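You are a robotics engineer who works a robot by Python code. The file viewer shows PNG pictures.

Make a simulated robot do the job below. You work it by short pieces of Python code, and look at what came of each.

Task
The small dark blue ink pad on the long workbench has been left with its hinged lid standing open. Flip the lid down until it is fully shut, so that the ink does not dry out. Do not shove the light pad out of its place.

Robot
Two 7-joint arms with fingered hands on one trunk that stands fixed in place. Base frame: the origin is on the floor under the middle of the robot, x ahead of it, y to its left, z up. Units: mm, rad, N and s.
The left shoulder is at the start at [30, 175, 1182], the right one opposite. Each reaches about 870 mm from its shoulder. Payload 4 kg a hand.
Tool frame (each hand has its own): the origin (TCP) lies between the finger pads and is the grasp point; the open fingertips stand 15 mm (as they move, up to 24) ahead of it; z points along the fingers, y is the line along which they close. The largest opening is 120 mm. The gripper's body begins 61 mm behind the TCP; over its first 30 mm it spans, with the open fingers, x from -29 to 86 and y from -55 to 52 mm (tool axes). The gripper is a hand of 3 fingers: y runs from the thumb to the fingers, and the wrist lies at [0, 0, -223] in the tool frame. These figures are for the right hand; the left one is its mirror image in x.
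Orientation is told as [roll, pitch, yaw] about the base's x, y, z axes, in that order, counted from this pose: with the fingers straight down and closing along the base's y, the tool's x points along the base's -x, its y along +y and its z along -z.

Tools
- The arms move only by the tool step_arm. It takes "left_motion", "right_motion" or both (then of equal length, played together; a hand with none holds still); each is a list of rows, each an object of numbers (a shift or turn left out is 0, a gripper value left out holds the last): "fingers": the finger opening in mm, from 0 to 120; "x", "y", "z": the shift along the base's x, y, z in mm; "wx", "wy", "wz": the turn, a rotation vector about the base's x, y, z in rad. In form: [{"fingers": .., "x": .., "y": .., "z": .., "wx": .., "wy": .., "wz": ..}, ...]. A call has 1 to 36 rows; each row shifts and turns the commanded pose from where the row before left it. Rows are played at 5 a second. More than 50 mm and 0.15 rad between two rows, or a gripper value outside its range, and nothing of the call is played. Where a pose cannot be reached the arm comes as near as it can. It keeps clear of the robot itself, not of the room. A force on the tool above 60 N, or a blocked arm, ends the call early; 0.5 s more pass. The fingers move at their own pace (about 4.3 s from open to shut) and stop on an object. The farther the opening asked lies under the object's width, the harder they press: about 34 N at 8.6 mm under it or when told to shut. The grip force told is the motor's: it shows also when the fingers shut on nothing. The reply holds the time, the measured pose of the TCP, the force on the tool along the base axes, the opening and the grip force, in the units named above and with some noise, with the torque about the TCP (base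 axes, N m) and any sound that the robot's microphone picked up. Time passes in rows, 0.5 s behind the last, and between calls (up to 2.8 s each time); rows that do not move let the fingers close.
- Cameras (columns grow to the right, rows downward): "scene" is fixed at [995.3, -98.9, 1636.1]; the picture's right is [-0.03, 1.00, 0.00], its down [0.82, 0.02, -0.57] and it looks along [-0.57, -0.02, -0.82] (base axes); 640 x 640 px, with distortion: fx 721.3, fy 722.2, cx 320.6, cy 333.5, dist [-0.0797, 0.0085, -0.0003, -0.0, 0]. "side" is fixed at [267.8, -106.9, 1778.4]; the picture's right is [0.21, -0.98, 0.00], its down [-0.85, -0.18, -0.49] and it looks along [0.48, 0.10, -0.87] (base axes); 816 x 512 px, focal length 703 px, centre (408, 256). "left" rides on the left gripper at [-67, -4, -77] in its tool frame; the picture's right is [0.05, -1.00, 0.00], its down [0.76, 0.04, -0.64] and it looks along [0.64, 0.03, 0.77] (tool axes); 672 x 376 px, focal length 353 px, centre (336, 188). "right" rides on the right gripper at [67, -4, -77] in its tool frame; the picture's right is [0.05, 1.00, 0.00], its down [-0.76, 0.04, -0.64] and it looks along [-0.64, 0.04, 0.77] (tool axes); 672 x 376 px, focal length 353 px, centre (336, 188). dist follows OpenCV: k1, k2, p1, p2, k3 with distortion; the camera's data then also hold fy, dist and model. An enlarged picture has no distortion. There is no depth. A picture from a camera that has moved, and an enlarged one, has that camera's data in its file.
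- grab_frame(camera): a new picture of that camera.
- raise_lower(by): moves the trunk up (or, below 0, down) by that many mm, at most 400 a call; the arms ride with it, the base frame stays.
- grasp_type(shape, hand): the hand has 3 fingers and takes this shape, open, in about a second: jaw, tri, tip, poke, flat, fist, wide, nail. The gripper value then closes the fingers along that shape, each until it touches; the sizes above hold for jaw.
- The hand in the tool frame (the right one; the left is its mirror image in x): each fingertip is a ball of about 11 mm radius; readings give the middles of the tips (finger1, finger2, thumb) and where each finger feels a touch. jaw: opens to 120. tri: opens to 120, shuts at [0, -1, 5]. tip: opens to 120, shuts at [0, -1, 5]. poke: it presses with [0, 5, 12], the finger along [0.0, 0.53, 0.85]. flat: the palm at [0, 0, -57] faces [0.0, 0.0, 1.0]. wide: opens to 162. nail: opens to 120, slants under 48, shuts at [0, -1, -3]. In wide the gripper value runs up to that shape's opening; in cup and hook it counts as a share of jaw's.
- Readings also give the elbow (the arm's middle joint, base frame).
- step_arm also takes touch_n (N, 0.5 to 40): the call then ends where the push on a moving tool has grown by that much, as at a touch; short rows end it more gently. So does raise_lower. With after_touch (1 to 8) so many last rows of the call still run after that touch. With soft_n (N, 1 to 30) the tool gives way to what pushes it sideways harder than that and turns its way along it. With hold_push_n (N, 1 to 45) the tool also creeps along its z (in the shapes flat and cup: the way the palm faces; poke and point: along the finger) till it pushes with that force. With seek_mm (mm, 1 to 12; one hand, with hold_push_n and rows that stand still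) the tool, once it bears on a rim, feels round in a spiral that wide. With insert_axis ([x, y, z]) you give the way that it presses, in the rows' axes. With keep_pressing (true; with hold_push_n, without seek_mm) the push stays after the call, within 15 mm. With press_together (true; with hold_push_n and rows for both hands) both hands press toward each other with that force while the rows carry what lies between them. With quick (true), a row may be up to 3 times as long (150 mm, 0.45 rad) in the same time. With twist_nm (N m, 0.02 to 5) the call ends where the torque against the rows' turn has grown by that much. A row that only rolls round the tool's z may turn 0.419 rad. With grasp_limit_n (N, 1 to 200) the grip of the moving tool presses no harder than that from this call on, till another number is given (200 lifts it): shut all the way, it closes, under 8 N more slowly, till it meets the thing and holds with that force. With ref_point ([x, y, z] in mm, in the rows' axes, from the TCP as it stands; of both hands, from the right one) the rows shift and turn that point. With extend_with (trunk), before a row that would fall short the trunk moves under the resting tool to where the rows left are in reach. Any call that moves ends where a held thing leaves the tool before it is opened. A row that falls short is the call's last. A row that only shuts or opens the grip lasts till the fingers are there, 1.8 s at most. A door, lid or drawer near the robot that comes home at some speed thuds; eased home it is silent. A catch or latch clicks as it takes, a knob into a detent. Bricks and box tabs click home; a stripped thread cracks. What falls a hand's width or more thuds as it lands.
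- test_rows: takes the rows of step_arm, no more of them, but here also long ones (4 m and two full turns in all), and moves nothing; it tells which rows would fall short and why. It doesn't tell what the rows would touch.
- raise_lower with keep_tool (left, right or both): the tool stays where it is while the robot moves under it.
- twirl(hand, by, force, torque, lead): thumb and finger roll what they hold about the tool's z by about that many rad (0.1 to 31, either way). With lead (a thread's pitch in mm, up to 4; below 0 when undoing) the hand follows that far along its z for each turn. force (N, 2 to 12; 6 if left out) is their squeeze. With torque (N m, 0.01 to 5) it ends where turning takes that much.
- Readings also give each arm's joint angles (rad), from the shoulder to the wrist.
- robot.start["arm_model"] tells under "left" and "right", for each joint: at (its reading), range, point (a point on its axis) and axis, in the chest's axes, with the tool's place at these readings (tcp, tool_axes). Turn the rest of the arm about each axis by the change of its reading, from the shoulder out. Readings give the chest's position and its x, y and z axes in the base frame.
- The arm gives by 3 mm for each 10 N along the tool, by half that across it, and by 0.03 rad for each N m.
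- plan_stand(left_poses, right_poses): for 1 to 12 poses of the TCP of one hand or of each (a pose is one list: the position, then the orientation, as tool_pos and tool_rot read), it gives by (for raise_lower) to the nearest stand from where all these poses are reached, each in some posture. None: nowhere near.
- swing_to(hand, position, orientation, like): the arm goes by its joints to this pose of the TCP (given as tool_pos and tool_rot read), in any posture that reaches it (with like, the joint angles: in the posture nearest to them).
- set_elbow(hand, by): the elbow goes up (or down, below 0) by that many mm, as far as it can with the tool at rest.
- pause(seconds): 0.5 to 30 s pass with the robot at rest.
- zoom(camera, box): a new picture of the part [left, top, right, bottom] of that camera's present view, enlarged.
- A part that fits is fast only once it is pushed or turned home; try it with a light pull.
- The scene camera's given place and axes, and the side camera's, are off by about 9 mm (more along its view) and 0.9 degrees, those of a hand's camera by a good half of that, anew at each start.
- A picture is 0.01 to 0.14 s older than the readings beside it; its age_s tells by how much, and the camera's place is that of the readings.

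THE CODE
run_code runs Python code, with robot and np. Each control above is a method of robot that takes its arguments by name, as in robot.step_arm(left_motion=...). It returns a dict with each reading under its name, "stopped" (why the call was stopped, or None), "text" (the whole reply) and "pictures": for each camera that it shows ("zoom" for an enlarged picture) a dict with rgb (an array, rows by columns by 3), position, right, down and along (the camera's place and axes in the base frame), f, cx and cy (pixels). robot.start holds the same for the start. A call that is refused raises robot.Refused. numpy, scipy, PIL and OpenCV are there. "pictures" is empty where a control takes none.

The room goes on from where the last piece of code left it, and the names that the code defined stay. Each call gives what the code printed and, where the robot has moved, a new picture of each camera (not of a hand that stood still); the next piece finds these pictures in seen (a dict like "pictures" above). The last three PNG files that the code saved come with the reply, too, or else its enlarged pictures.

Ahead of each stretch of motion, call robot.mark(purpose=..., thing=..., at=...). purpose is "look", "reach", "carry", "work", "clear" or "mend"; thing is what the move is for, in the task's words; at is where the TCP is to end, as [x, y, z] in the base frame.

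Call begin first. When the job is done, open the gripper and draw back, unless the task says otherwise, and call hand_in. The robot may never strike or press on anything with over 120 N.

Request:
begin()

```text
The code runs in /workdir/runs/start0.
t: 0.0
left_tool_pos: [487.7, 90.8, 1204.4]
left_tool_rot: [0.001, 0.0, 0.001]
left_ft_force: [0.0, -0.4, -0.4]
left_ft_torque: [-0.03, 0.01, -0.01]
left_width: 119.9
left_gripper_force: 0.1
left_shape: jaw
left_fingertips: [[-14.9, 71.4, 4.1], [15.5, 71.5, 4.8], [0.9, -71.9, 3.2]]
left_joint angles: [-0.445, 0.487, -0.148, 1.457, -0.272, 1.321, 1.963]
left_elbow: [203.3, 199.3, 1468.7]
right_tool_pos: [452.6, -342.0, 1189.0]
right_tool_rot: [0.001, -0.001, -0.001]
right_ft_force: [-0.5, -0.6, 0.5]
right_ft_torque: [0.0, 0.04, -0.01]
right_width: 120.1
right_gripper_force: 0.1
right_shape: jaw
right_fingertips: [[15.9, 69.8, 5.1], [-15.2, 70.4, 5.2], [0.1, -71.9, 3.6]]
right_joint angles: [0.302, 0.269, 0.148, 1.546, -0.401, 1.293, -1.627]
right_elbow: [151.3, -314.5, 1464.2]
trunk travel left (down, up): [-244.0, 296.0]
chest position: [-0.6, -0.4, 1180.9]
chest axes: [[1.0, 0.0002, -0.0004], [-0.0002, 1.0, 0.0], [0.0004, 0.0, 1.0]]
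at 0 s; pictures: scene, right, left, side
```

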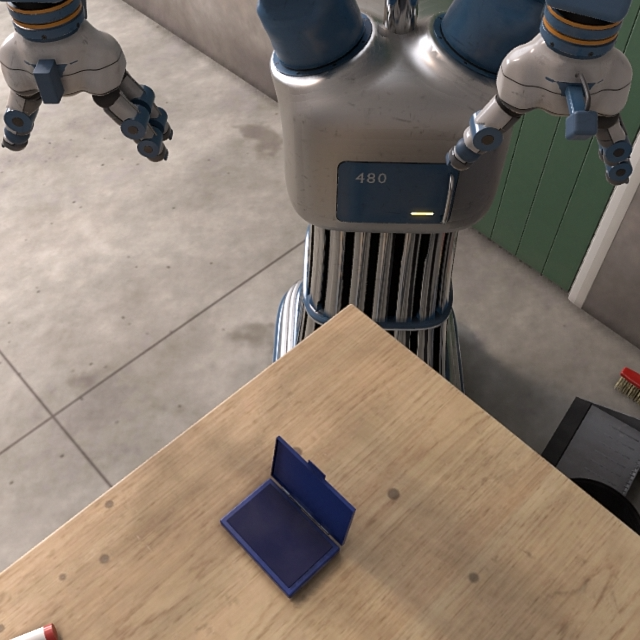

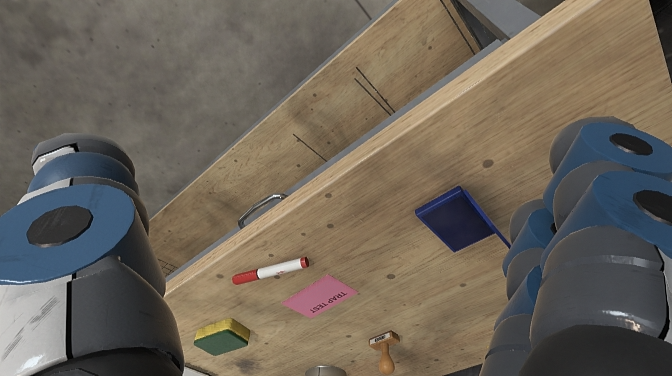

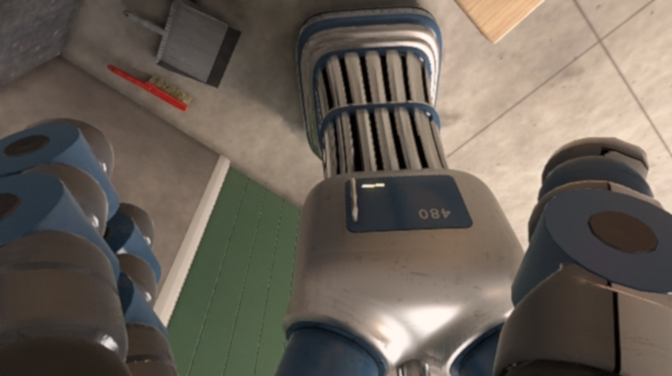

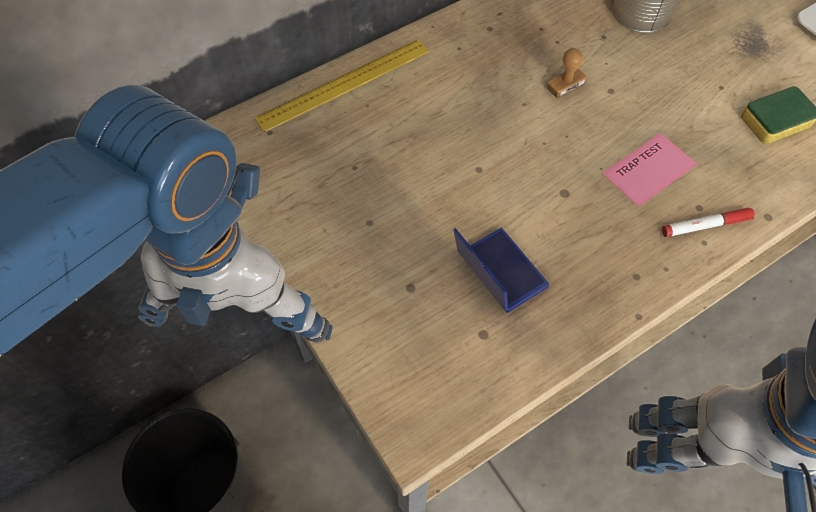

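```python
from PIL import Image
import json
print(robot.start.keys())
print(robot.start["arm_model"])
for k,v in robot.start["pictures"].items():
    print(k,{a:(b if a!='rgb' else b.shape) for a,b in v.items()})
zs=robot.zoom(camera="scene",box=[200,420,380,610])
zd=robot.zoom(camera="side",box=[435,205,570,330])
zr=robot.zoom(camera="right",box=[400,160,530,270])
for n,z in (("zs",zs),("zd",zd),("zr",zr)):
    p=z["pictures"]["zoom"]
    print(n,{a:(b if a!='rgb' else b.shape) for a,b in p.items()})
    Image.fromarray(p["rgb"]).save(n+".png")
```

```text
dict_keys(['stopped', 'text', 't', 'left_tool_pos', 'left_tool_rot', 'left_ft_force', 'left_ft_torque', 'left_width', 'left_gripper_force', 'left_shape', 'left_fingertips', 'left_joint angles', 'left_elbow', 'right_tool_pos', 'right_tool_rot', 'right_ft_force', 'right_ft_torque', 'right_width', 'right_gripper_force', 'right_shape', 'right_fingertips', 'right_joint angles', 'right_elbow', 'trunk travel left (down, up)', 'chest position', 'chest axes', 'pictures', 'arm_model'])
{'left': {'at': [-0.44488, 0.48747, -0.14853, 1.45665, -0.2721, 1.32069, 1.96402], 'range': [[-2.25147, 2.25147], [-1.46608, 2.05949], [-2.56563, 2.56563], [0.03491, 2.56563], [-2.86234, 2.86234], [-2.00713, 2.00713], [-3.00197, 3.00197]], 'point': [[29.6, 120.2, -150.1], [29.6, 175.0, 0.2], [71.7, 186.4, 90.0], [200.8, 198.9, 286.8], [300.5, 168.1, 296.2], [487.5, 90.6, 244.6], [487.5, 90.6, 174.6]], 'axis': [[-0.0003, 0.3429, 0.9394], [0.4304, 0.848, -0.3094], [-0.4224, -0.1137, -0.8993], [0.3076, 0.9152, -0.2602], [-0.8952, 0.3711, 0.2469], [0.383, 0.9238, 0.0002], [-0.0006, 0.0001, 1.0]], 'slides': [False, False, False, False, False, False, False], 'tcp': [487.6, 90.6, 22.0], 'tool_axes': [[-1.0, -0.0002, -0.0006], [-0.0002, 1.0, -0.0001], [0.0006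, -0.0001, -1.0]]}, 'right': {'at': [0.30159, 0.26878, 0.14818, 1.54636, -0.40073, 1.29311, -1.62647], 'range': [[-2.25147, 2.25147], [-1.46608, 2.05949], [-2.56563, 2.56563], [0.03491, 2.56563], [-2.86234, 2.86234], [-2.00713, 2.00713], [-3.00197, 3.00197]], 'point': [[29.6, -120.1, -150.1], [29.6, -175.0, 0.2], [54.9, -215.4, 87.9], [148.2, -311.2, 282.0], [250.9, -331.0, 287.0], [451.5, -342.1, 229.8], [451.6, -342.1, 159.8]], 'axis': [[0.0003, 0.3429, -0.9394], [0.2969, 0.897, 0.3275], [0.2533, -0.4047, 0.8787], [0.1577, 0.9134, 0.3752], [0.9604, -0.0533, -0.2737], [0.0555, 0.9985, 0.0001], [0.0004, 0.0001, -1.0]], 'slides': [False, False, False, False, False, False, False], 'tcp': [451.6, -342.1, 7.2], 'tool_axes': [[-1.0, -0.0002, -0.0004], [-0.0002, 1.0, 0.0001], [0.0004, 0.0001, -1.0]]}}
scene {'position': array([ 995.3,  -98.9, 1636.1]), 'right': array([-0.0285,  0.9996,  0.    ]), 'down': array([ 0.8178,  0.0233, -0.575 ]), 'along': array([-0.5748, -0.0164, -0.8182]), 'f': 721.3, 'cx': 320.6, 'cy': 333.5, 'fy': 722.2, 'dist': array([-0.0797,  0.0085, -0.0003, -0.    ,  0.    ]), 'model': 'radial', 'age_s': 0.105, 'rgb': (640, 640, 3)}
right {'position': array([ 383.7, -345.9, 1263.8]), 'right': array([-0.0545,  0.9985,  0.0021]), 'down': array([0.7647, 0.0404, 0.6432]), 'along': array([ 0.6422,  0.0366, -0.7657]), 'f': 353.2, 'cx': 336.0, 'cy': 188.0, 'age_s': 0.113, 'rgb': (376, 672, 3)}
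left {'position': array([ 555.2,   88.1, 1280.3]), 'right': array([-0.0525, -0.9987,  0.0011]), 'down': array([-0.7645,  0.041 ,  0.6432]), 'along': array([-0.6424,  0.0329, -0.7656]), 'f': 353.2, 'cx': 336.0, 'cy': 188.0, 'age_s': 0.105, 'rgb': (376, 672, 3)}
side {'position': array([ 267.8, -106.9, 1778.4]), 'right': array([ 0.2084, -0.978 ,  0.    ]), 'down': array([-0.8544, -0.1821, -0.4866]), 'along': array([ 0.4759,  0.1014, -0.8736]), 'f': 703.4, 'cx': 408.0, 'cy': 256.0, 'age_s': 0.104, 'rgb': (512, 816, 3)}
zs {'position': array([ 995.3,  -98.9, 1636.1]), 'right': array([-0.0285,  0.9996,  0.    ]), 'down': array([ 0.8178,  0.0233, -0.575 ]), 'along': array([-0.5748, -0.0164, -0.8182]), 'f': 2383.5, 'cx': 422.7, 'cy': -285.9, 'age_s': 0.105, 'rgb': (640, 640, 3)}
zd {'position': array([ 267.8, -106.9, 1778.4]), 'right': array([ 0.2084, -0.978 ,  0.    ]), 'down': array([-0.8544, -0.1821, -0.4866]), 'along': array([ 0.4759,  0.1014, -0.8736]), 'f': 2880.9, 'cx': 20.9, 'cy': 208.9, 'age_s': 0.104, 'rgb': (512, 816, 3)}
zr {'position': array([ 383.7, -345.9, 1263.8]), 'right': array([-0.0545,  0.9985,  0.0021]), 'down': array([0.7647, 0.0404, 0.6432]), 'along': array([ 0.6422,  0.0366, -0.7657]), 'f': 1207.1, 'cx': -104.9, 'cy': 95.7, 'age_s': 0.113, 'rgb': (376, 672, 3)}
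at 0 s; pictures: zs.png, zd.png, zr.png
```

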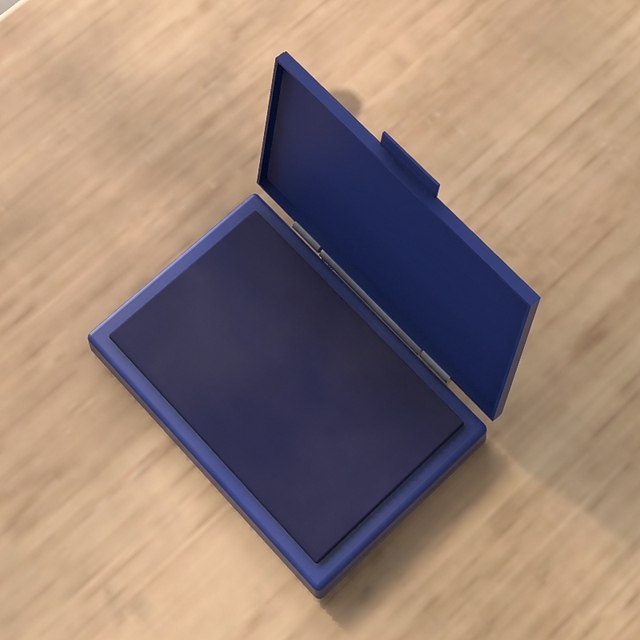

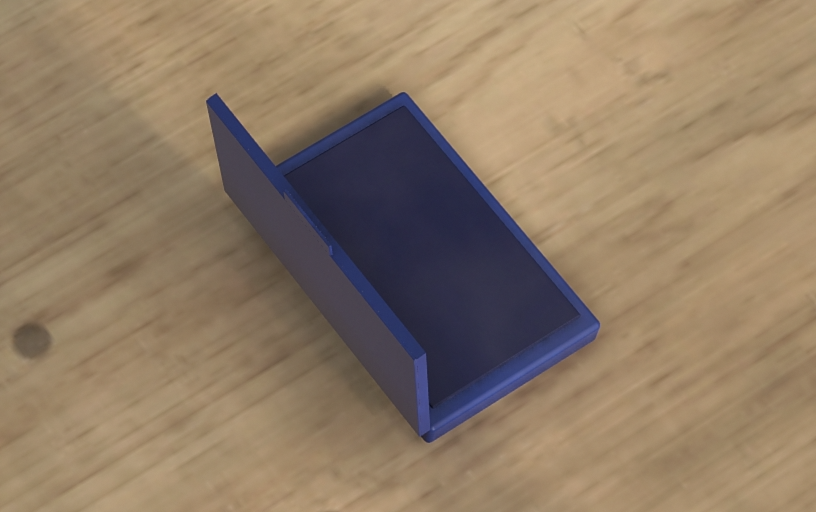

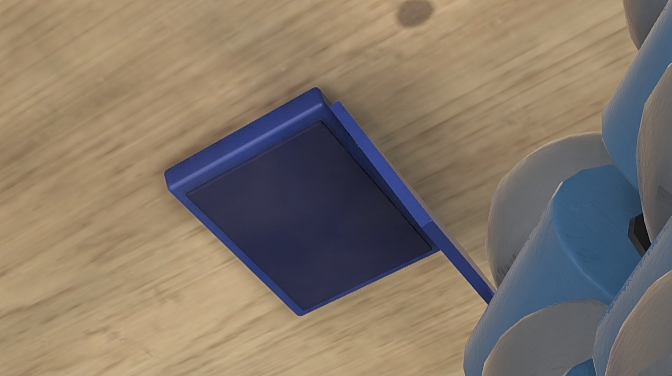

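```python
ZS,ZD,ZR=[z["pictures"]["zoom"] for z in (zs,zd,zr)]
def ray(p,uv):
    x=(uv[0]-p['cx'])/p['f']; y=(uv[1]-p['cy'])/p.get('fy',p['f'])
    if 'dist' in p:
        import cv2
        K=np.array([[p['f'],0,p['cx']],[0,p['fy'],p['cy']],[0,0,1]])
        x,y=cv2.undistortPoints(np.array([[uv]],float),K,np.array(p['dist']))[0,0]
    d=np.array(p['along'])+x*np.array(p['right'])+y*np.array(p['down'])
    return np.array(p['position'],float),d/np.linalg.norm(d)
def tri(obs):
    A=np.zeros((3,3));b=np.zeros(3);R=[ray(p,uv) for p,uv in obs]
    for o,d in R:
        M=np.eye(3)-np.outer(d,d);A+=M;b+=M@o
    X=np.linalg.solve(A,b)
    return X,[round(float(np.linalg.norm(np.cross(X-o,d))),1) for o,d in R]
def proj(p,X):
    v=np.array(X)-p['position'];z=v@p['along']
    return np.array([p['cx']+p['f']*(v@p['right'])/z,p['cy']+p.get('fy',p['f'])*(v@p['down'])/z])
np.set_printoptions(precision=1,suppress=True)
pts={'a':[(ZS,(257,211)),(ZD,(432,406)),(ZR,(322,121))],
'b':[(ZS,(109,340)),(ZD,(581,316)),(ZR,(186,193))],
'c':[(ZS,(318,563)),(ZD,(404,105)),(ZR,(304,309))],
'd':[(ZS,(464,425)),(ZR,(434,249))],
'Ln_out':[(ZS,(286,51)),(ZD,(415,359))],
'Ln_in':[(ZS,(277,57)),(ZD,(425,353))],
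'Lf_out':[(ZS,(540,297)),(ZD,(207,100))],
'Lf_in':[(ZS,(529,304)),(ZD,(216,94))],
}
P={}
for k,o in pts.items():
    X,e=tri(o);P[k]=X;print(k,X,e)
    if len(o)==3:
        for i,j in((0,1),(0,2),(1,2)): print('    ',i,j,*tri([o[i],o[j]]))
```

```text
a [ 688.1 -159.3  912.8] [3.4, 7.2, 5.2]
     0 1 [ 689.6 -157.5  923.4] [2.9, 2.9]
     0 2 [ 684.2 -161.9  910.3] [0.3, 0.3]
     1 2 [ 700.8 -154.8  894.6] [2.9, 2.9]
b [ 731.9 -203.3  911.2] [3.3, 7.4, 5.5]
     0 1 [ 733.1 -200.9  922.8] [2.4, 2.4]
     0 2 [ 727.9 -205.8  908.2] [0.4, 0.4]
     1 2 [ 747.8 -200.3  890.8] [2.6, 2.6]
c [ 799.8 -134.1  913.2] [4.1, 8.5, 6.2]
     0 1 [ 799.6 -131.9  926.9] [3.0, 3.0]
     0 2 [ 795.5 -137.1  910. ] [1.4, 1.4]
     1 2 [ 819.3 -128.5  892. ] [2.0, 2.0]
d [752.8 -93.6 911. ] [0.5, 0.5]
Ln_out [ 669.  -146.3  994.6] [2.9, 2.9]
Ln_in [ 671.3 -148.9  995.2] [2.8, 2.8]
Lf_out [744.4 -69.5 997. ] [3.8, 3.8]
Lf_in [746.8 -72.2 997.6] [4.1, 4.1]
at 0 s; pictures: none, as the robot has not moved
```

```python
S=robot.start["pictures"]
def up(cam,box,name):
    z=robot.zoom(camera=cam,box=box)["pictures"]["zoom"]
    Image.fromarray(z["rgb"]).save(name+".png");return z
Z1=up("scene",[0,280,360,640],"z1")
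Z2=up("side",[380,230,780,510],"z2")
Z3=up("right",[220,110,540,300],"z3")
```

```text
at 0 s; pictures: z1.png, z2.png, z3.png
```

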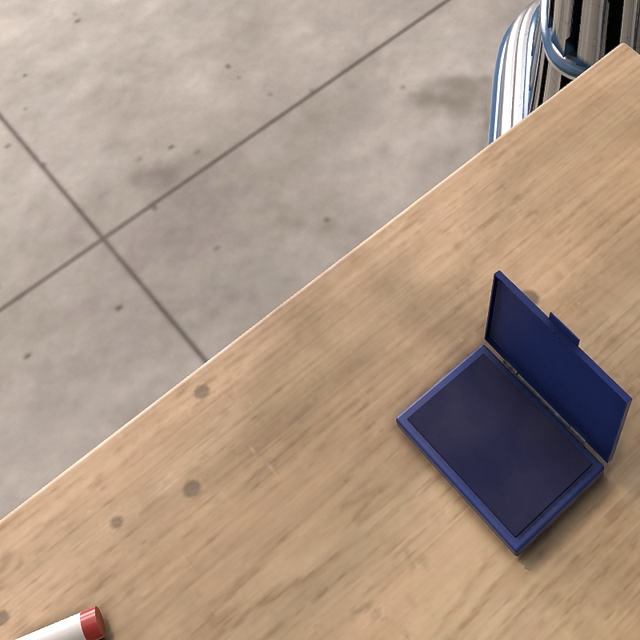

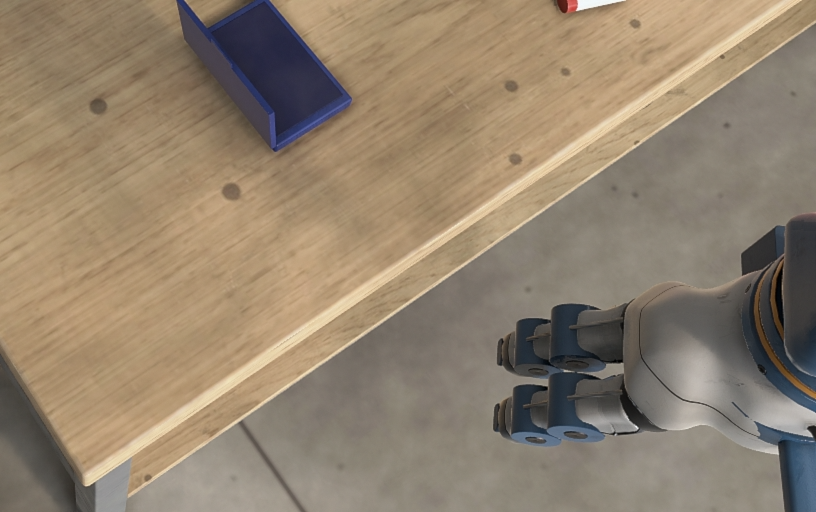

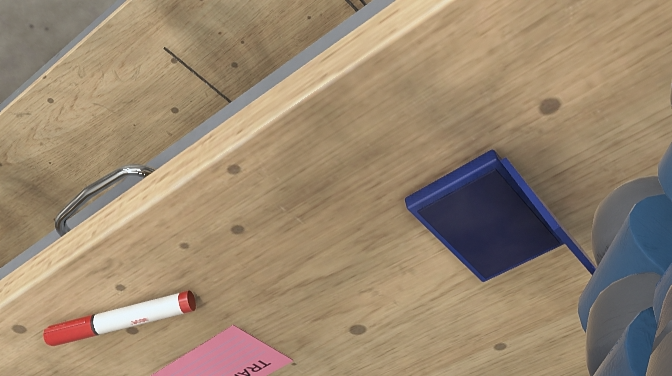

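```python
from scipy.optimize import least_squares
from scipy.spatial.transform import Rotation as Rot
SC,SD,RC,LC=S['scene'],S['side'],S['right'],S['left']
obs={ # name: (level, [(cam, pic, uv)])
'k1':('T',[('scene',Z1,(202,391)),('side',Z2,(515.5,159.5)),('right',Z3,(233.5,169.5))]),
'k2':('T',[('scene',Z1,(191.5,488.5)),('side',Z2,(511.5,86)),('right',Z3,(237.5,230))]),
'k3':('T',[('scene',Z1,(117,521.5)),('side',Z2,(565.5,72)),('right',Z3,(184,246))]),
'k4':('T',[('side',Z2,(231.5,191.5)),('right',Z3,(550,106)),('scene',ZS,(346,103))]),
'k5':('T',[('scene',SC,(393.5,493.5)),('side',Z2,(98,106))]),
'k6':('T',[('scene',SC,(473.5,577.5)),('side',SD,(369.5,223))]),
'k7':('T',[('side',Z2,(635,23.5)),('right',Z3,(120,287.5))]),
'k8':('T',[('side',SD,(564.5,193.5)),('right',Z3,(357.5,330))]),
'k9':('T',[('side',SD,(478.5,170)),('right',Z3,(500,347))]),
'corner':('T',[('scene',Z1,(624,43)),('side',Z2,(84,479)),('left',LC,(495,42))]),
'a':('F',[('scene',ZS,(257,211)),('side',ZD,(432,406)),('right',ZR,(322,121))]),
'b':('F',[('scene',ZS,(109,340)),('side',ZD,(581,316)),('right',ZR,(186,193))]),
'c':('F',[('scene',ZS,(318,561)),('side',ZD,(404,105)),('right',ZR,(304,309))]),
'd':('F',[('scene',ZS,(463,424)),('right',ZR,(434,249))]),
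'Ln_out':('Lo',[('scene',ZS,(286,51)),('side',ZD,(415,359))]),
'Lf_out':('Lo',[('scene',ZS,(540,297)),('side',ZD,(207,100))]),
'Ln_in':('Li',[('scene',ZS,(277,57)),('side',ZD,(425,353))]),
'Lf_in':('Li',[('scene',ZS,(529,304)),('side',ZD,(216,94))]),
}
cams=['scene','side','right','left'];lev=['T','F','Lo','Li']
def corr(p,c):
    B=np.array([p['right'],p['down'],p['along']]).T
    return B@c[:3],Rot.from_rotvec(B@c[3:]).as_matrix()
def fit(obs):
    names=list(obs)
    x0=np.r_[np.zeros(24),[900,912,985,985],np.concatenate([tri([(p,uv) for _,p,uv in obs[n][1]])[0][:2] for n in names])]
    def res(x):
        C=x[:24].reshape(4,6);L=dict(zip(lev,x[24:28]));r=[]
        for i,n in enumerate(names):
            X=np.r_[x[28+2*i:30+2*i],L[obs[n][0]]]
            for cam,p,uv in obs[n][1]:
                o,d=ray(p,uv);t,R=corr(p,C[cams.index(cam)])
                r+=list(np.cross(X-o-t,R@d)/(2.5 if n=='corner' else 0.6))
        for i,c in enumerate(cams):
            s=1 if i<2 else 0.6
            r+=list(C[i]/(s*np.array([4.5,4.5,8,.009,.009,.009])))
        return np.array(r)
    f=least_squares(res,x0,x_scale='jac')
    cov=np.linalg.inv(f.jac.T@f.jac);sd=np.sqrt(np.diag(cov))
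    x=f.x;L=dict(zip(lev,x[24:28]))
    print('cost',f.cost,L,sd[24:28])
    for i,c in enumerate(cams):print(c,x[6*i:6*i+3],np.degrees(x[6*i+3:6*i+6]))
    Q={n:np.r_[x[28+2*i:30+2*i],L[obs[n][0]]] for i,n in enumerate(names)}
    for i,n in enumerate(names):print(n,Q[n],sd[28+2*i:30+2*i])
    return Q,L,x[:24].reshape(4,6)
Q,L,C=fit(obs)
def onz(cam,p,uv,z):
    o,d=ray(p,uv);t,R=corr(p,C[cams.index(cam)]);o=o+t;d=R@d
    return o+d*(z-o[2])/d[2]
h=(Q['d']-Q['a']+Q['c']-Q['b']);h/=np.linalg.norm(h);n=np.array([h[1],-h[0],0]);cen=(Q['a']+Q['b']+Q['c']+Q['d'])/4
print(h*100,n*100,cen)
def loc(X):return np.array([(X-cen)@h,(X-cen)@n,X[2]])
for k in ['a','b','c','d','Ln_out','Lf_out','Ln_in','Lf_in']:print(k,loc(Q[k]))
for uv in [(255,195),(88,338),(320,590),(487,430),(294,224),(449,380)]:print(uv,loc(onz('scene',ZS,uv,L['F']-1.5)))
```

```text
cost 13.086282676273646 {'T': np.float64(898.9674338369973), 'F': np.float64(911.8277995595985), 'Lo': np.float64(985.2531158001206), 'Li': np.float64(985.8029222066344)} [4.5 4.4 3.9 3.9]
scene [-0.7  0.3 -5.4] [0.1 0.2 0.4]
side [-2.2  2.5  9. ] [-0.5  0.5  0.4]
right [-0.5  0.8 -0.9] [-0.2  0.1 -0.4]
left [0.  0.5 0.6] [-0. -0.  0.]
k1 [ 706.8 -337.6  899. ] [3.3 2.8]
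k2 [ 767.6 -332.   899. ] [3.6 2.9]
k3 [ 787.9 -372.1  899. ] [3.7 3.1]
k4 [ 639.3 -135.5  899. ] [2.9 2.5]
k5 [687.8 -27.7 899. ] [3.1 2.9]
k6 [778.7  51.2 899. ] [3.6 3.3]
k7 [ 841.9 -424.2  899. ] [4.2 3.4]
k8 [ 886.6 -220.9  899. ] [4.3 2.9]
k9 [903.3 -89.6 899. ] [4.4 3.1]
corner [424.1 -72.2 899. ] [3.  2.9]
a [ 684.3 -161.7  911.8] [3.1 2.5]
b [ 727.5 -205.9  911.8] [3.3 2.6]
c [ 795.8 -137.   911.8] [3.6 2.7]
d [753.  -93.3 911.8] [3.4 2.7]
Ln_out [ 663.4 -149.8  985.3] [2.9 2.4]
Lf_out [740.5 -72.9 985.3] [3.2 2.6]
Ln_in [ 665.8 -152.4  985.8] [2.9 2.4]
Lf_in [742.9 -75.7 985.8] [3.2 2.6]
[70.6 70.8  0. ] [ 70.8 -70.6   0. ] [ 740.1 -149.5  911.8]
a [-48.1 -30.9 911.8]
b [-48.9  30.9 911.8]
c [ 48.1  30.6 911.8]
d [ 48.9 -30.6 911.8]
Ln_out [-54.4 -54.1 985.3]
Lf_out [ 54.5 -53.8 985.3]
Ln_in [-54.6 -50.6 985.8]
Lf_in [ 54.2 -50.1 985.8]
(255, 195) [-53.4 -34.6 910.3]
(88, 338) [-53.8  35.6 910.3]
(320, 590) [ 54.3  35.1 910.3]
(487, 430) [ 54.7 -34.6 910.3]
(294, 224) [-37.  -37.1 910.3]
(449, 380) [ 35.2 -37.2 910.3]
at 0 s; pictures: none, as the robot has not moved
```

```python
H0=cen+n*(-37);H0[2]=911.0
Z=np.array([0,0,1.])
robot.mark(purpose="reach",thing="lid of the ink pad",at=[685,-95,970])
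r=robot.grasp_type(shape="poke",hand="right");print(r['text'])
up("scene",[0,0,200,200],"h1");up("side",[600,330,816,512],"h2");
```

```text
t: 1.6
left_tool_pos: [487.7, 90.8, 1204.4]
left_tool_rot: [0.001, 0.0, 0.001]
left_ft_force: [1.0, 0.2, -0.5]
left_ft_torque: [-0.04, 0.04, 0.0]
left_width: 119.9
left_gripper_force: 0.0
left_shape: jaw
left_fingertips: [[-14.9, 71.4, 4.1], [15.5, 71.5, 4.8], [0.9, -71.9, 3.2]]
left_joint angles: [-0.445, 0.487, -0.148, 1.457, -0.272, 1.321, 1.963]
left_elbow: [203.3, 199.3, 1468.7]
right_tool_pos: [452.6, -342.0, 1189.1]
right_tool_rot: [0.001, -0.001, -0.001]
right_ft_force: [0.6, 0.2, -0.1]
right_ft_torque: [0.02, 0.02, -0.01]
right_width: 0.0
right_gripper_force: 0.1
right_shape: poke
right_fingertips: [[15.4, 26.4, -16.1], [-15.2, 23.8, -15.2], [0.1, 0.2, 0.2]]
right_joint angles: [0.302, 0.269, 0.148, 1.546, -0.401, 1.293, -1.627]
right_elbow: [151.3, -314.5, 1464.2]
trunk travel left (down, up): [-244.0, 296.0]
chest position: [-0.6, -0.4, 1180.9]
chest axes: [[1.0, 0.0002, -0.0004], [-0.0002, 1.0, 0.0], [0.0004, 0.0, 1.0]]
at 2 s; pictures: scene, right, side, h1.png, h2.png
```

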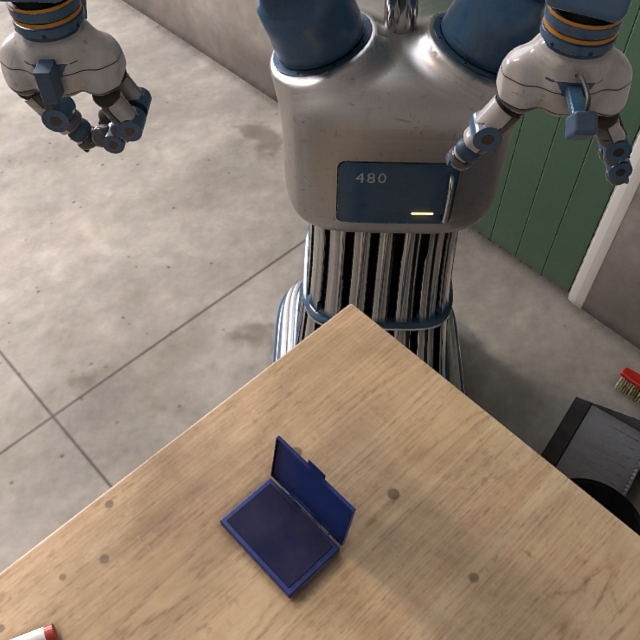

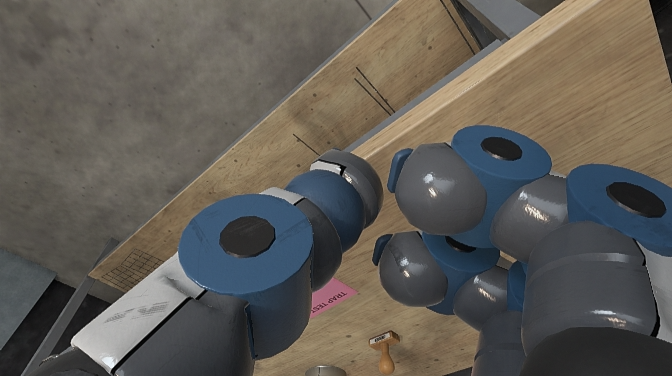

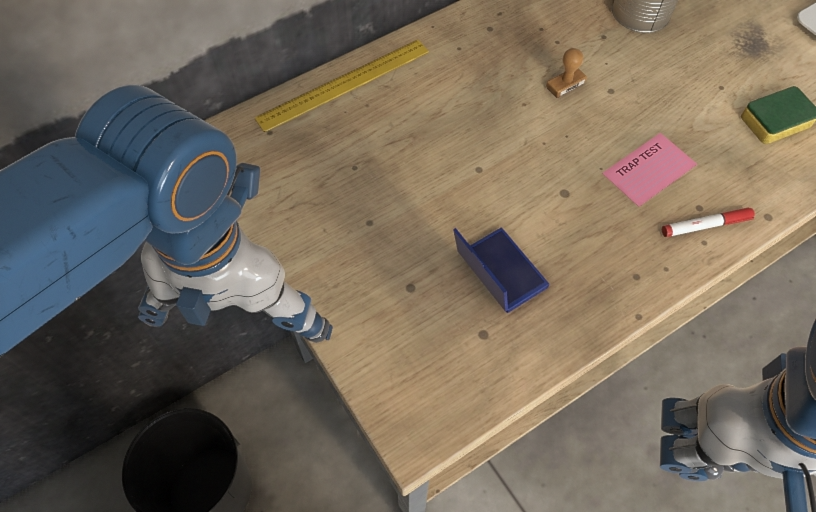

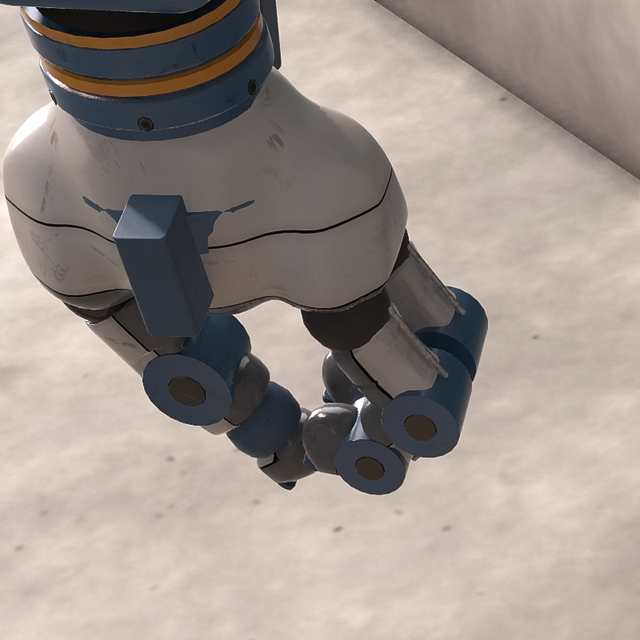

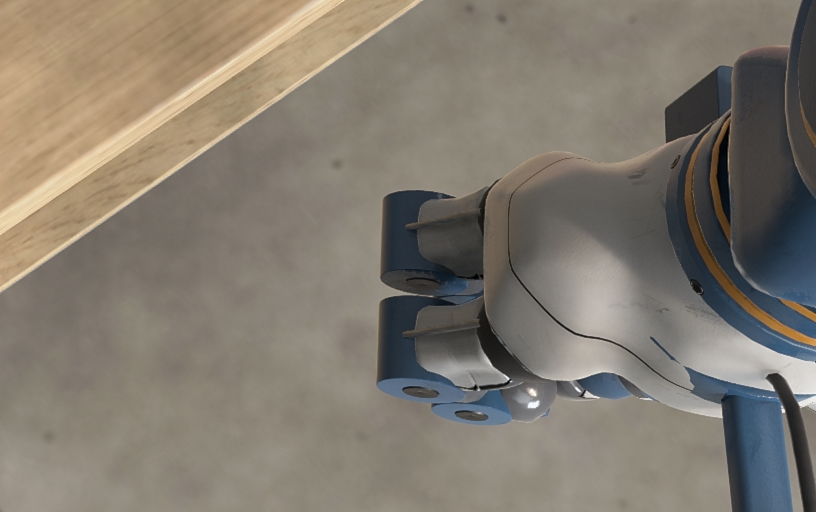

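```python
R0=np.diag([-1.,1,-1])
def toolR(rpy): return Rot.from_euler('xyz',rpy).as_matrix()@R0
# knuckle places from the hand camera
rc=seen['right'];Rt=toolR(r['right_tool_rot']);pt=np.array(r['right_tool_pos'])
for uv,x in [((247,236),14),((502,148),27),((636,198),29),((345,185),0),((433,191),15),((325,210),0)]:
    o,d=ray(rc,uv);o=Rt.T@(o-pt);d=Rt.T@d;print(uv,o+d*(x-o[0])/d[0])
sph=[((0,-12,-18),12),((6,-26,-40),15),((-6,-26,-40),15),((0,-38,-68),17),((67,-4,-77),26)]
for s in(1,-1): sph+=[((15*s,25,-16),11.5),((15*s,16,-16),4),((20*s,42,-11),13),((10*s,42,-11),13),((20*s,57,-31),15),((15*s,38,-72),18),((15*s,-38,-75),18),((15*s,0,-75),18)]
def arc(th,rr,off=15.5,hh=0):
    t=np.radians(th);u=n*np.cos(t)+Z*np.sin(t);m=-n*np.sin(t)+Z*np.cos(t)
    return H0+u*rr+m*off+h*hh
def dlid(X,th):
    t=np.radians(th);u=n*np.cos(t)+Z*np.sin(t);m=-n*np.sin(t)+Z*np.cos(t)
    q=np.array([(X-H0)@h,(X-H0)@u,(X-H0)@m])
    f=lambda lo,hi:np.linalg.norm(q-np.clip(q,lo,hi))
    return min(f([-55,0,0],[55,76,4.5]),f([-13,70,2.5],[13,83,4.5]))
def ori(yaw,tilt,az=0):
    ax=np.array([np.sin(np.radians(az)),-np.cos(np.radians(az)),0])
    return Rot.from_rotvec(ax*np.radians(tilt))*Rot.from_euler('z',yaw,degrees=True)
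rad=lambda th:np.interp(th,[0,100],[58,74])
for az in(0,-20):
  for tilt in(32,40):
    for yaw in(-45,-60,-75,-90,-110):
        R=ori(yaw,tilt,az).as_matrix()@R0;out=[]
        for th in(100,80,60,30,0):
            p=arc(th,rad(th));out.append(min(min(dlid(p+R@np.array(c),th),(p+R@np.array(c))[2]-899)-q for c,q in sph))
        w=p+R@np.array([0,0,-223.])
        print(az,tilt,yaw,np.array(out),round(np.linalg.norm(w-[30,-175,1182])))
```

```text
(247, 236) [ 14.  -19.  -25.7]
(502, 148) [27.  35.7 -8.4]
(636, 198) [ 29.   53.4 -26.5]
(345, 185) [0.  2.8 9.1]
(433, 191) [ 15.   22.6 -10.1]
(325, 210) [ 0.  -3.1 -2.4]
0 32 -45 [ 3.9  7.1  9.5 11.3  9.8] 611
0 32 -60 [ 6.4  7.4 10.4 11.8  8.8] 611
0 32 -75 [ 6.6  7.2  9.1 12.7  8.1] 611
0 32 -90 [ 6.3  6.2  7.6 13.7  7.9] 611
0 32 -110 [ 4.1  3.3  4.4 11.3  8.3] 611
0 40 -45 [5.2 7.2 9.1 9.6 7.3] 588
0 40 -60 [ 7.9  9.7 10.9 10.   6.1] 588
0 40 -75 [ 7.8  8.7 11.2 10.6  5.3] 588
0 40 -90 [ 6.6  7.1  9.  11.6  5.1] 588
0 40 -110 [ 3.4  3.3  4.8 12.4  5.5] 588
-20 32 -45 [ 5.5  8.3 12.2 13.9  7.1] 620
-20 32 -60 [ 5.7  7.  10.3 14.  10.2] 620
-20 32 -75 [ 6.5  7.4  9.9 14.4  9.1] 620
-20 32 -90 [ 6.9  7.5  9.4 14.8  8.3] 620
-20 32 -110 [ 5.5  5.8  7.5 15.2  7.9] 620
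-20 40 -45 [ 7.  10.4 12.4 12.8  6.2] 599
-20 40 -60 [ 8.   9.6 13.4 12.6  7.8] 599
-20 40 -75 [ 8.4  9.6 12.7 12.7  6.5] 599
-20 40 -90 [ 8.1  9.1 11.7 13.   5.5] 599
-20 40 -110 [ 6.   6.8  9.2 13.7  5.1] 599
at 2 s; pictures: none, as the robot has not moved
```

```python
g=robot.grab_frame(camera="right");print(g['text']);Image.fromarray(g['pictures']['right']['rgb']).save('g.png')
RG=ori(-65,37,-12)
print(RG.as_euler('xyz')*57.3,RG.as_rotvec()*57.3)
def rows(ps,Rs=None):
    out=[]
    for i in range(1,len(ps)):
        d=ps[i]-ps[i-1];row=dict(x=float(d[0]),y=float(d[1]),z=float(d[2]))
        if Rs is not None:
            w=(Rs[i]*Rs[i-1].inv()).as_rotvec();row.update(wx=float(w[0]),wy=float(w[1]),wz=float(w[2]))
        out.append(row)
    return out
p0=np.array(r['right_tool_pos']);Rs0=Rot.from_euler('xyz',r['right_tool_rot'])
pre=arc(100,74)-n*28+Z*22
print(pre,loc(pre))
N=18;tt=np.linspace(0,1,N+1);s=(1-np.cos(np.pi*tt))/2
ctrl=pre+np.array([-55,-45,80.])
ps=[(1-a)**2*p0+2*a*(1-a)*ctrl+a*a*pre for a in s]
dv=(RG*Rs0.inv()).as_rotvec();Rs=[Rot.from_rotvec(dv*a)*Rs0 for a in s]
reach=rows(ps,Rs)
print(max(np.linalg.norm([q['x'],q['y'],q['z']]) for q in reach),max(np.linalg.norm([q['wx'],q['wy'],q['wz']]) for q in reach))
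print([round(min(dlid(p+(R.as_matrix()@R0)@np.array(c),100)-q for c,q in sph+[((0,0,0),12)])) for p,R in zip(ps,Rs)])
rest=rows([pre]+[arc(t,rad(t)) for t in range(100,-1,-10)])
print(robot.test_rows(right_motion=reach+rest)['text'])
```

```text
taken
[ 31.  -21.2 -71. ] [ 13.7 -36.5 -62.6]
[ 674.2  -83.7 1003.2] [   0.   -93.1 1003.2]
36.98186589447407 0.11166561106703216
[311, 307, 295, 277, 253, 225, 196, 168, 142, 116, 91, 72, 60, 47, 37, 32, 29, 27, 27]
every row is in reach
right fingertips at the last pose, as now bent (base frame): [[760.0, -137.0, 946.0], [769.0, -164.0, 956.0], [756.0, -164.0, 926.0]]
at 2 s; pictures: scene, side, g.png
```

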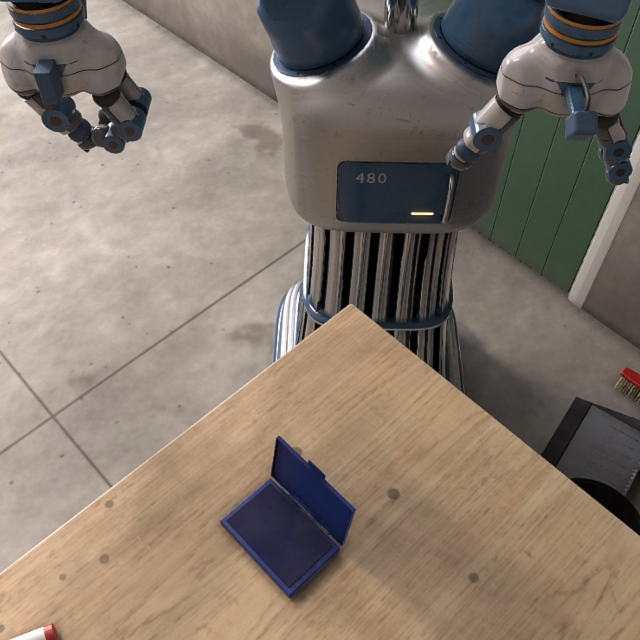

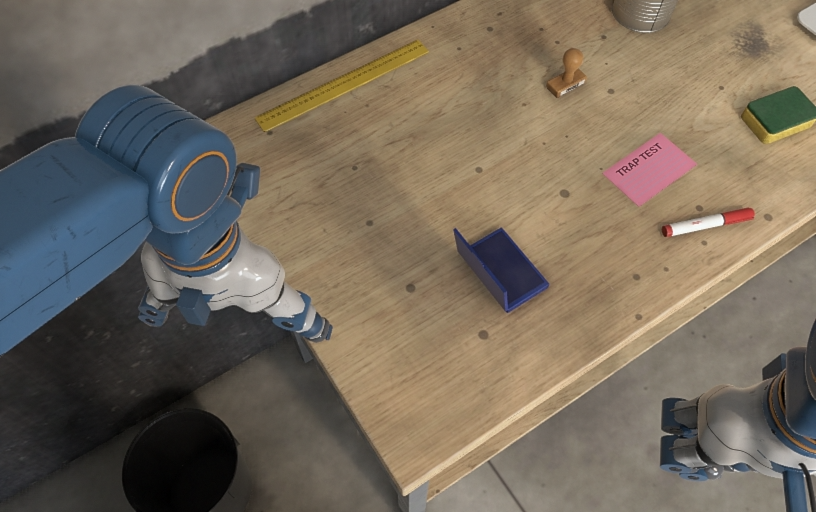

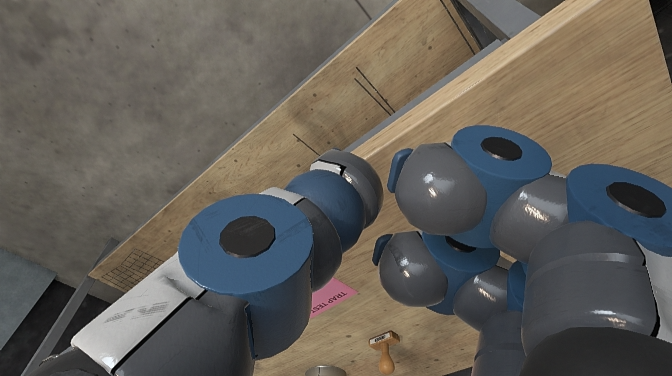

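```python
robot.mark(purpose="reach",thing="lid of the ink pad",at=[float(v) for v in pre])
r=robot.step_arm(right_motion=reach);print(r['text'])
A1=up("scene",[200,380,420,600],"a1");A2=up("side",[400,205,600,360],"a2")
```

```text
t: 6.3
left_tool_pos: [487.8, 90.7, 1204.6]
left_tool_rot: [0.001, 0.0, 0.001]
left_ft_force: [0.4, 0.0, 0.5]
left_ft_torque: [0.02, 0.01, -0.04]
left_width: 119.9
left_gripper_force: 0.1
left_shape: jaw
left_fingertips: [[-14.9, 71.4, 4.1], [15.5, 71.5, 4.8], [0.9, -71.9, 3.2]]
left_joint angles: [-0.445, 0.487, -0.148, 1.456, -0.272, 1.321, 1.963]
left_elbow: [203.3, 199.3, 1468.7]
right_tool_pos: [674.0, -84.2, 1002.6]
right_tool_rot: [0.54, -0.367, -1.238]
right_ft_force: [0.2, 0.2, -0.3]
right_ft_torque: [-0.02, -0.02, -0.01]
right_width: 0.0
right_gripper_force: 0.1
right_shape: poke
right_fingertips: [[14.7, 28.1, -16.7], [-14.8, 28.4, -17.9], [0.6, -0.9, 2.1]]
right_joint angles: [-0.539, 1.028, -0.522, 1.454, -0.658, 0.283, 0.408]
right_elbow: [297.5, -93.6, 1367.1]
right joints allow a turn about the tool's z of: [4.014, -3.84]
trunk travel left (down, up): [-244.0, 296.0]
chest position: [-0.4, -0.3, 1180.9]
chest axes: [[1.0, 0.0001, -0.0005], [-0.0001, 1.0, 0.0], [0.0005, 0.0, 1.0]]
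at 6 s; pictures: scene, right, side, a1.png, a2.png
```

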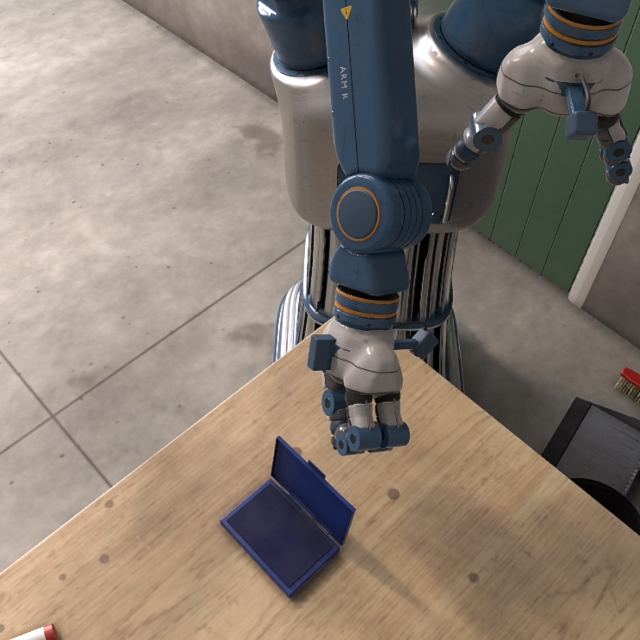

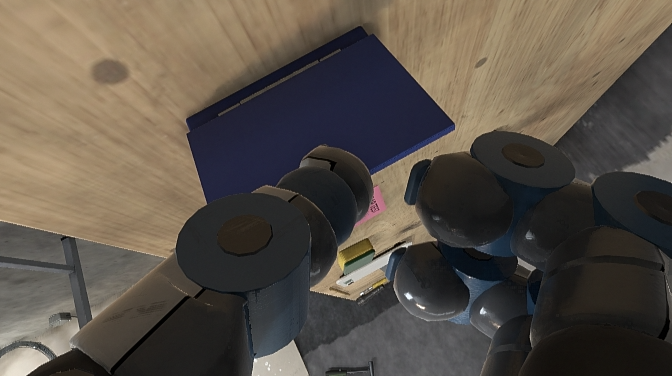

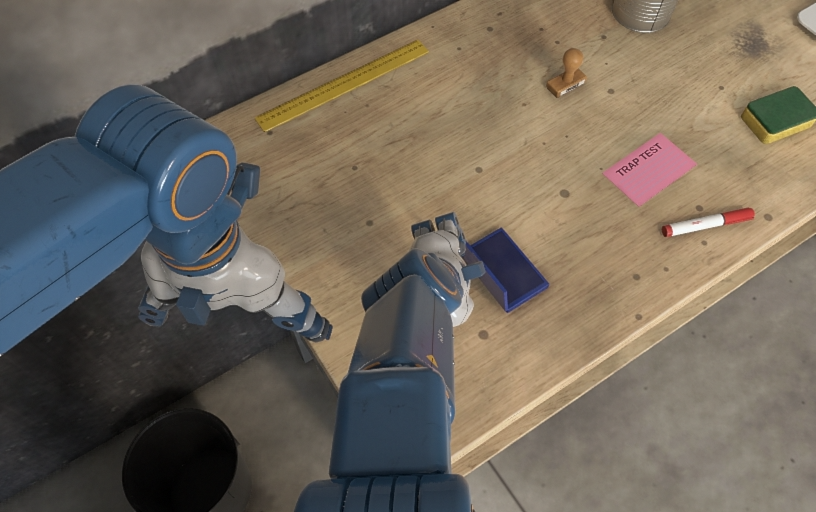

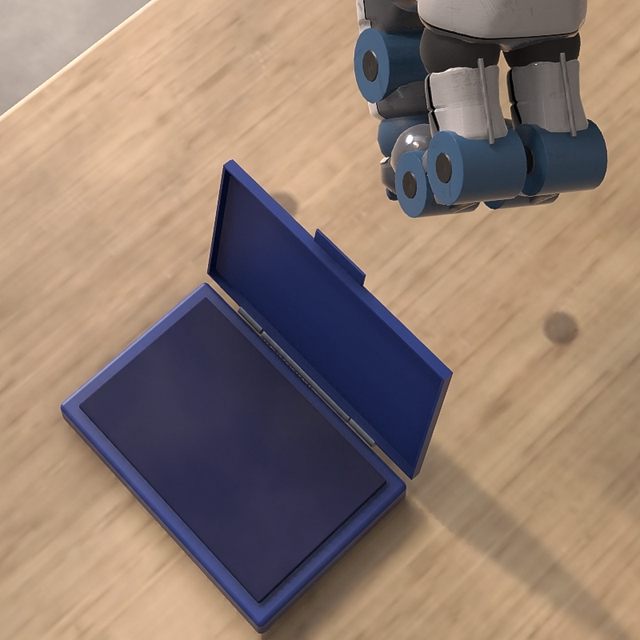

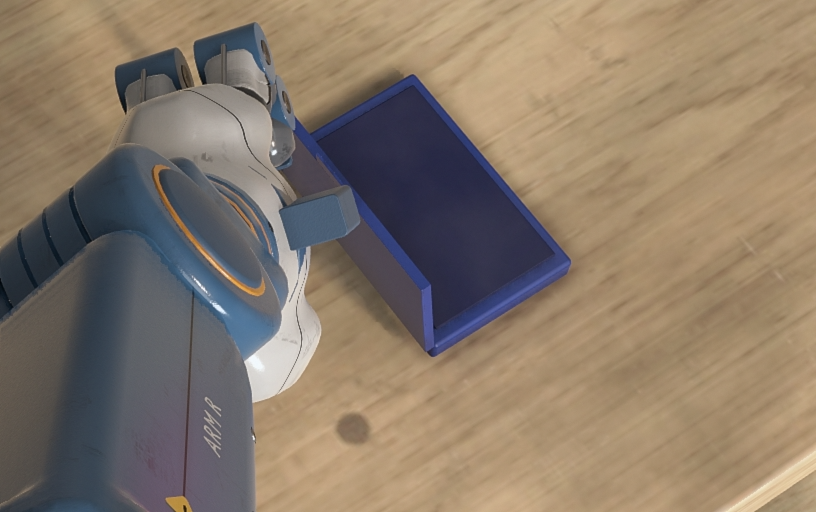

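```python
RC2=seen['right'];Rt=toolR(r['right_tool_rot']);pt=np.array(r['right_tool_pos'])
print(Rt.T@(RC2['position']-pt))
for k in ['k4','k9','k8','Lf_out','Ln_out']:print(k,proj(RC2,Q[k]))
tips=[pt+Rt@np.array(t) for t in r['right_fingertips']]
print([proj(RC2,t) for t in tips])
B1=up("right",[160,10,480,200],"b1");B2=up("right",[280,120,600,330],"b2")
for nm,z in(("b1",B1),("b2",B2)):
    Image.fromarray((255*(z['rgb']/255.)**0.6).astype(np.uint8)).save(nm+".png")
```

```text
[ 68.4  -5.4 -78.2]
k4 [110.1  75.3]
k9 [477.3  64.9]
k8 [375.2 162.5]
Lf_out [451.4 126.2]
Ln_out [222.1 253.5]
[array([466.4, 200.3]), array([438.4, 279.9]), array([338.9, 189. ])]
at 6 s; pictures: b1.png, b2.png
```

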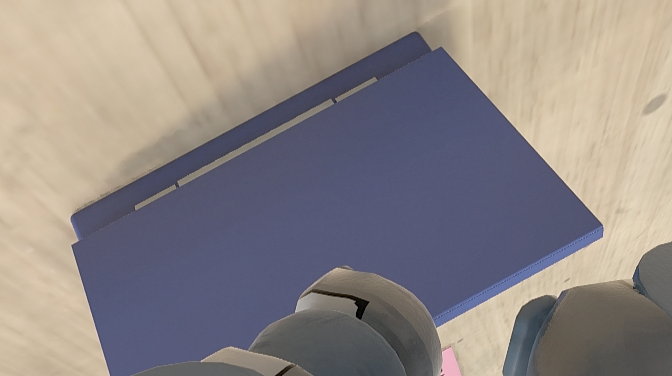

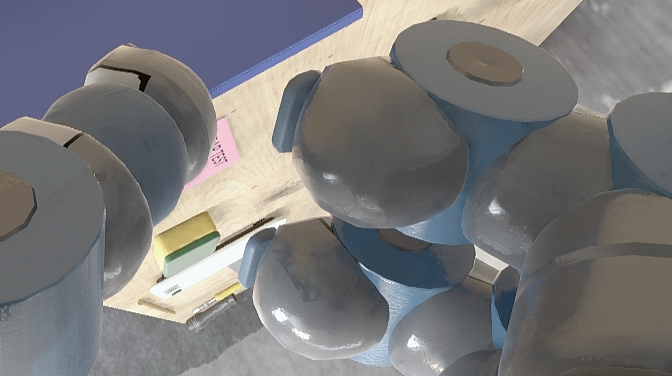

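```python
import copy
obs2={k:(v[0],list(v[1])) for k,v in obs.items()}
obs2['k4'][1].append(('right',RC2,(110,72)))
obs2['k9'][1].append(('right',B1,(656,104)))
obs2['Lf_out'][1].append(('right',B1,(602,226)))
obs2['Lf_in'][1].append(('right',B1,(602,237)))
Q,L,C=fit(obs2)
cen=(Q['a']+Q['b']+Q['c']+Q['d'])/4;print(cen)
for k in ['a','b','c','d','Ln_out','Lf_out','Ln_in','Lf_in']:print(k,loc(Q[k]))
def tric(o):
    A=np.zeros((3,3));b=np.zeros(3)
    for cam,p,uv in o:
        oo,d=ray(p,uv);t,R=corr(p,C[cams.index(cam)]);oo=oo+t;d=R@d
        M=np.eye(3)-np.outer(d,d);A+=M;b+=M@oo
    return np.linalg.solve(A,b)
print('lid low far',loc(tric([('right',B1,(442,47)),('side',ZD,(224,188)),('scene',ZS,(502,414))])))
print('lid low near',loc(tric([('right',B1,(72,246)),('side',ZD,(421,435))])))
print('hinge near',loc(tric([('right',B1,(136,211)),('scene',ZS,(294,224))])))
print('hinge far',loc(tric([('right',B1,(378,81)),('scene',ZS,(449,380))])))
print('tab near',loc(tric([('side',ZD,(330,247)),('scene',ZS,(385,131))])))
print('tab far',loc(tric([('side',ZD,(285,193)),('scene',ZS,(439,185))])))
```

```text
cost 15.617307789661572 {'T': np.float64(902.7199507118861), 'F': np.float64(915.3887823305272), 'Lo': np.float64(987.9695143441644), 'Li': np.float64(988.6675094737536)} [3.2 3.2 2.8 2.8]
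scene [ 0.   1.  -6.2] [0.2 0.1 0.3]
side [-0.7  4.2  9.4] [-0.3  0.4  0.3]
right [0.5 1.4 0.2] [-0.5  0.2 -0.5]
left [0.4 0.6 0.3] [-0.1  0.   0. ]
k1 [ 707.8 -335.6  902.7] [1.2 1.8]
k2 [ 768.4 -329.8  902.7] [1.2 1.7]
k3 [ 788.7 -369.6  902.7] [1.3 1.9]
k4 [ 639.8 -134.8  902.7] [1.3 1.7]
k5 [688.  -27.  902.7] [1.5 1.9]
k6 [778.4  51.8 902.7] [1.7 2.2]
k7 [ 842.7 -421.3  902.7] [1.6 2. ]
k8 [ 887.  -218.8  902.7] [1.7 1.7]
k9 [903.7 -87.7 902.7] [1.9 1.8]
corner [425.2 -72.  902.7] [2.7 2.5]
a [ 684.8 -160.6  915.4] [1.3 1.6]
b [ 728.  -204.5  915.4] [1.2 1.6]
c [ 796.  -135.6  915.4] [1.4 1.6]
d [753.2 -92.3 915.4] [1.4 1.7]
Ln_out [ 663.9 -148.9  988. ] [1.3 1.6]
Lf_out [740.7 -72.  988. ] [1.4 1.7]
Ln_in [ 666.3 -151.5  988.7] [1.3 1.6]
Lf_in [743.1 -74.7 988.7] [1.4 1.7]
[ 740.5 -148.2  915.4]
a [-48.1 -30.7 915.4]
b [-48.6  30.9 915.4]
c [ 48.1  30.4 915.4]
d [ 48.6 -30.5 915.4]
Ln_out [-54.5 -53.8 988. ]
Lf_out [ 54.1 -53.7 988. ]
Ln_in [-54.7 -50.3 988.7]
Lf_in [ 53.9 -50.1 988.7]
lid low far [ 54.7 -40.6 917.2]
lid low near [-55.1 -40.8 917.6]
hinge near [-37.1 -36.9 913.9]
hinge far [ 35.7 -37.2 914.5]
tab near [-12.  -55.2 994.6]
tab far [ 11.1 -55.1 993.6]
at 6 s; pictures: none, as the robot has not moved
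```

```python
H0=cen+n*(-37);H0[2]=914.2
Rg=RG.as_matrix()@R0;tipoff=Rg@np.array([0.6,-0.9,2.1])
rad=lambda th:np.interp(th,[0,100],[59,72.5])
tcp=lambda th:arc(th,rad(th),14.3)-tipoff
c0=tcp(101);cc=c0-n*16-Z*1
ps=[(1-a)**2*pre+2*a*(1-a)*cc+a*a*c0 for a in (0,0.12,0.34,0.6,0.83,1)]+[tcp(t) for t in (97,93,88,83,78,73,68,65)]
print(np.array([loc(p) for p in ps]))
robot.mark(purpose="work",thing="lid of the ink pad",at=[float(v) for v in tcp(0)])
r=robot.step_arm(right_motion=rows(ps));cmd=ps[-1]
def show(r):print({k:r[k] for k in r if k.startswith('right') or k in('t','stopped')});print([l for l in r['text'].split('\n') if not l.startswith(('left','right_','chest','trunk'))])
show(r)
E1=up("scene",[200,420,380,610],"e1");E2=up("side",[435,205,570,330],"e2")
```

```text
[[  -1.2  -92.5 1003.2]
 [  -0.9  -89.8  998.9]
 [  -0.6  -84.3  992.5]
 [  -0.3  -77.3  987.4]
 [  -0.2  -70.5  985.2]
 [  -0.2  -65.2  985. ]
 [  -0.2  -60.4  986.3]
 [  -0.2  -55.4  987.2]
 [  -0.2  -49.2  987.9]
 [  -0.2  -43.   988. ]
 [  -0.2  -36.9  987.5]
 [  -0.2  -30.9  986.6]
 [  -0.2  -25.1  985.1]
 [  -0.2  -21.7  984. ]]
{'stopped': None, 't': 9.4, 'right_tool_pos': [724.3, -133.8, 983.7], 'right_tool_rot': [0.538, -0.367, -1.238], 'right_ft_force': [0.4, -0.2, 0.7], 'right_ft_torque': [0.02, 0.0, -0.03], 'right_width': 0.0, 'right_gripper_force': 0.0, 'right_shape': 'poke', 'right_fingertips': [[14.7, 28.1, -16.7], [-14.8, 28.4, -17.9], [0.6, -0.9, 2.1]], 'right_joint angles': [-0.302, 1.1, -0.368, 1.204, -0.644, 0.358, 0.223], 'right_elbow': [332.5, -141.0, 1322.9], "right joints allow a turn about the tool's z of": [4.014, -3.491]}
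['t: 9.4', "right joints allow a turn about the tool's z of: [4.014, -3.491]"]
at 9 s; pictures: scene, right, side, e1.png, e2.png
```

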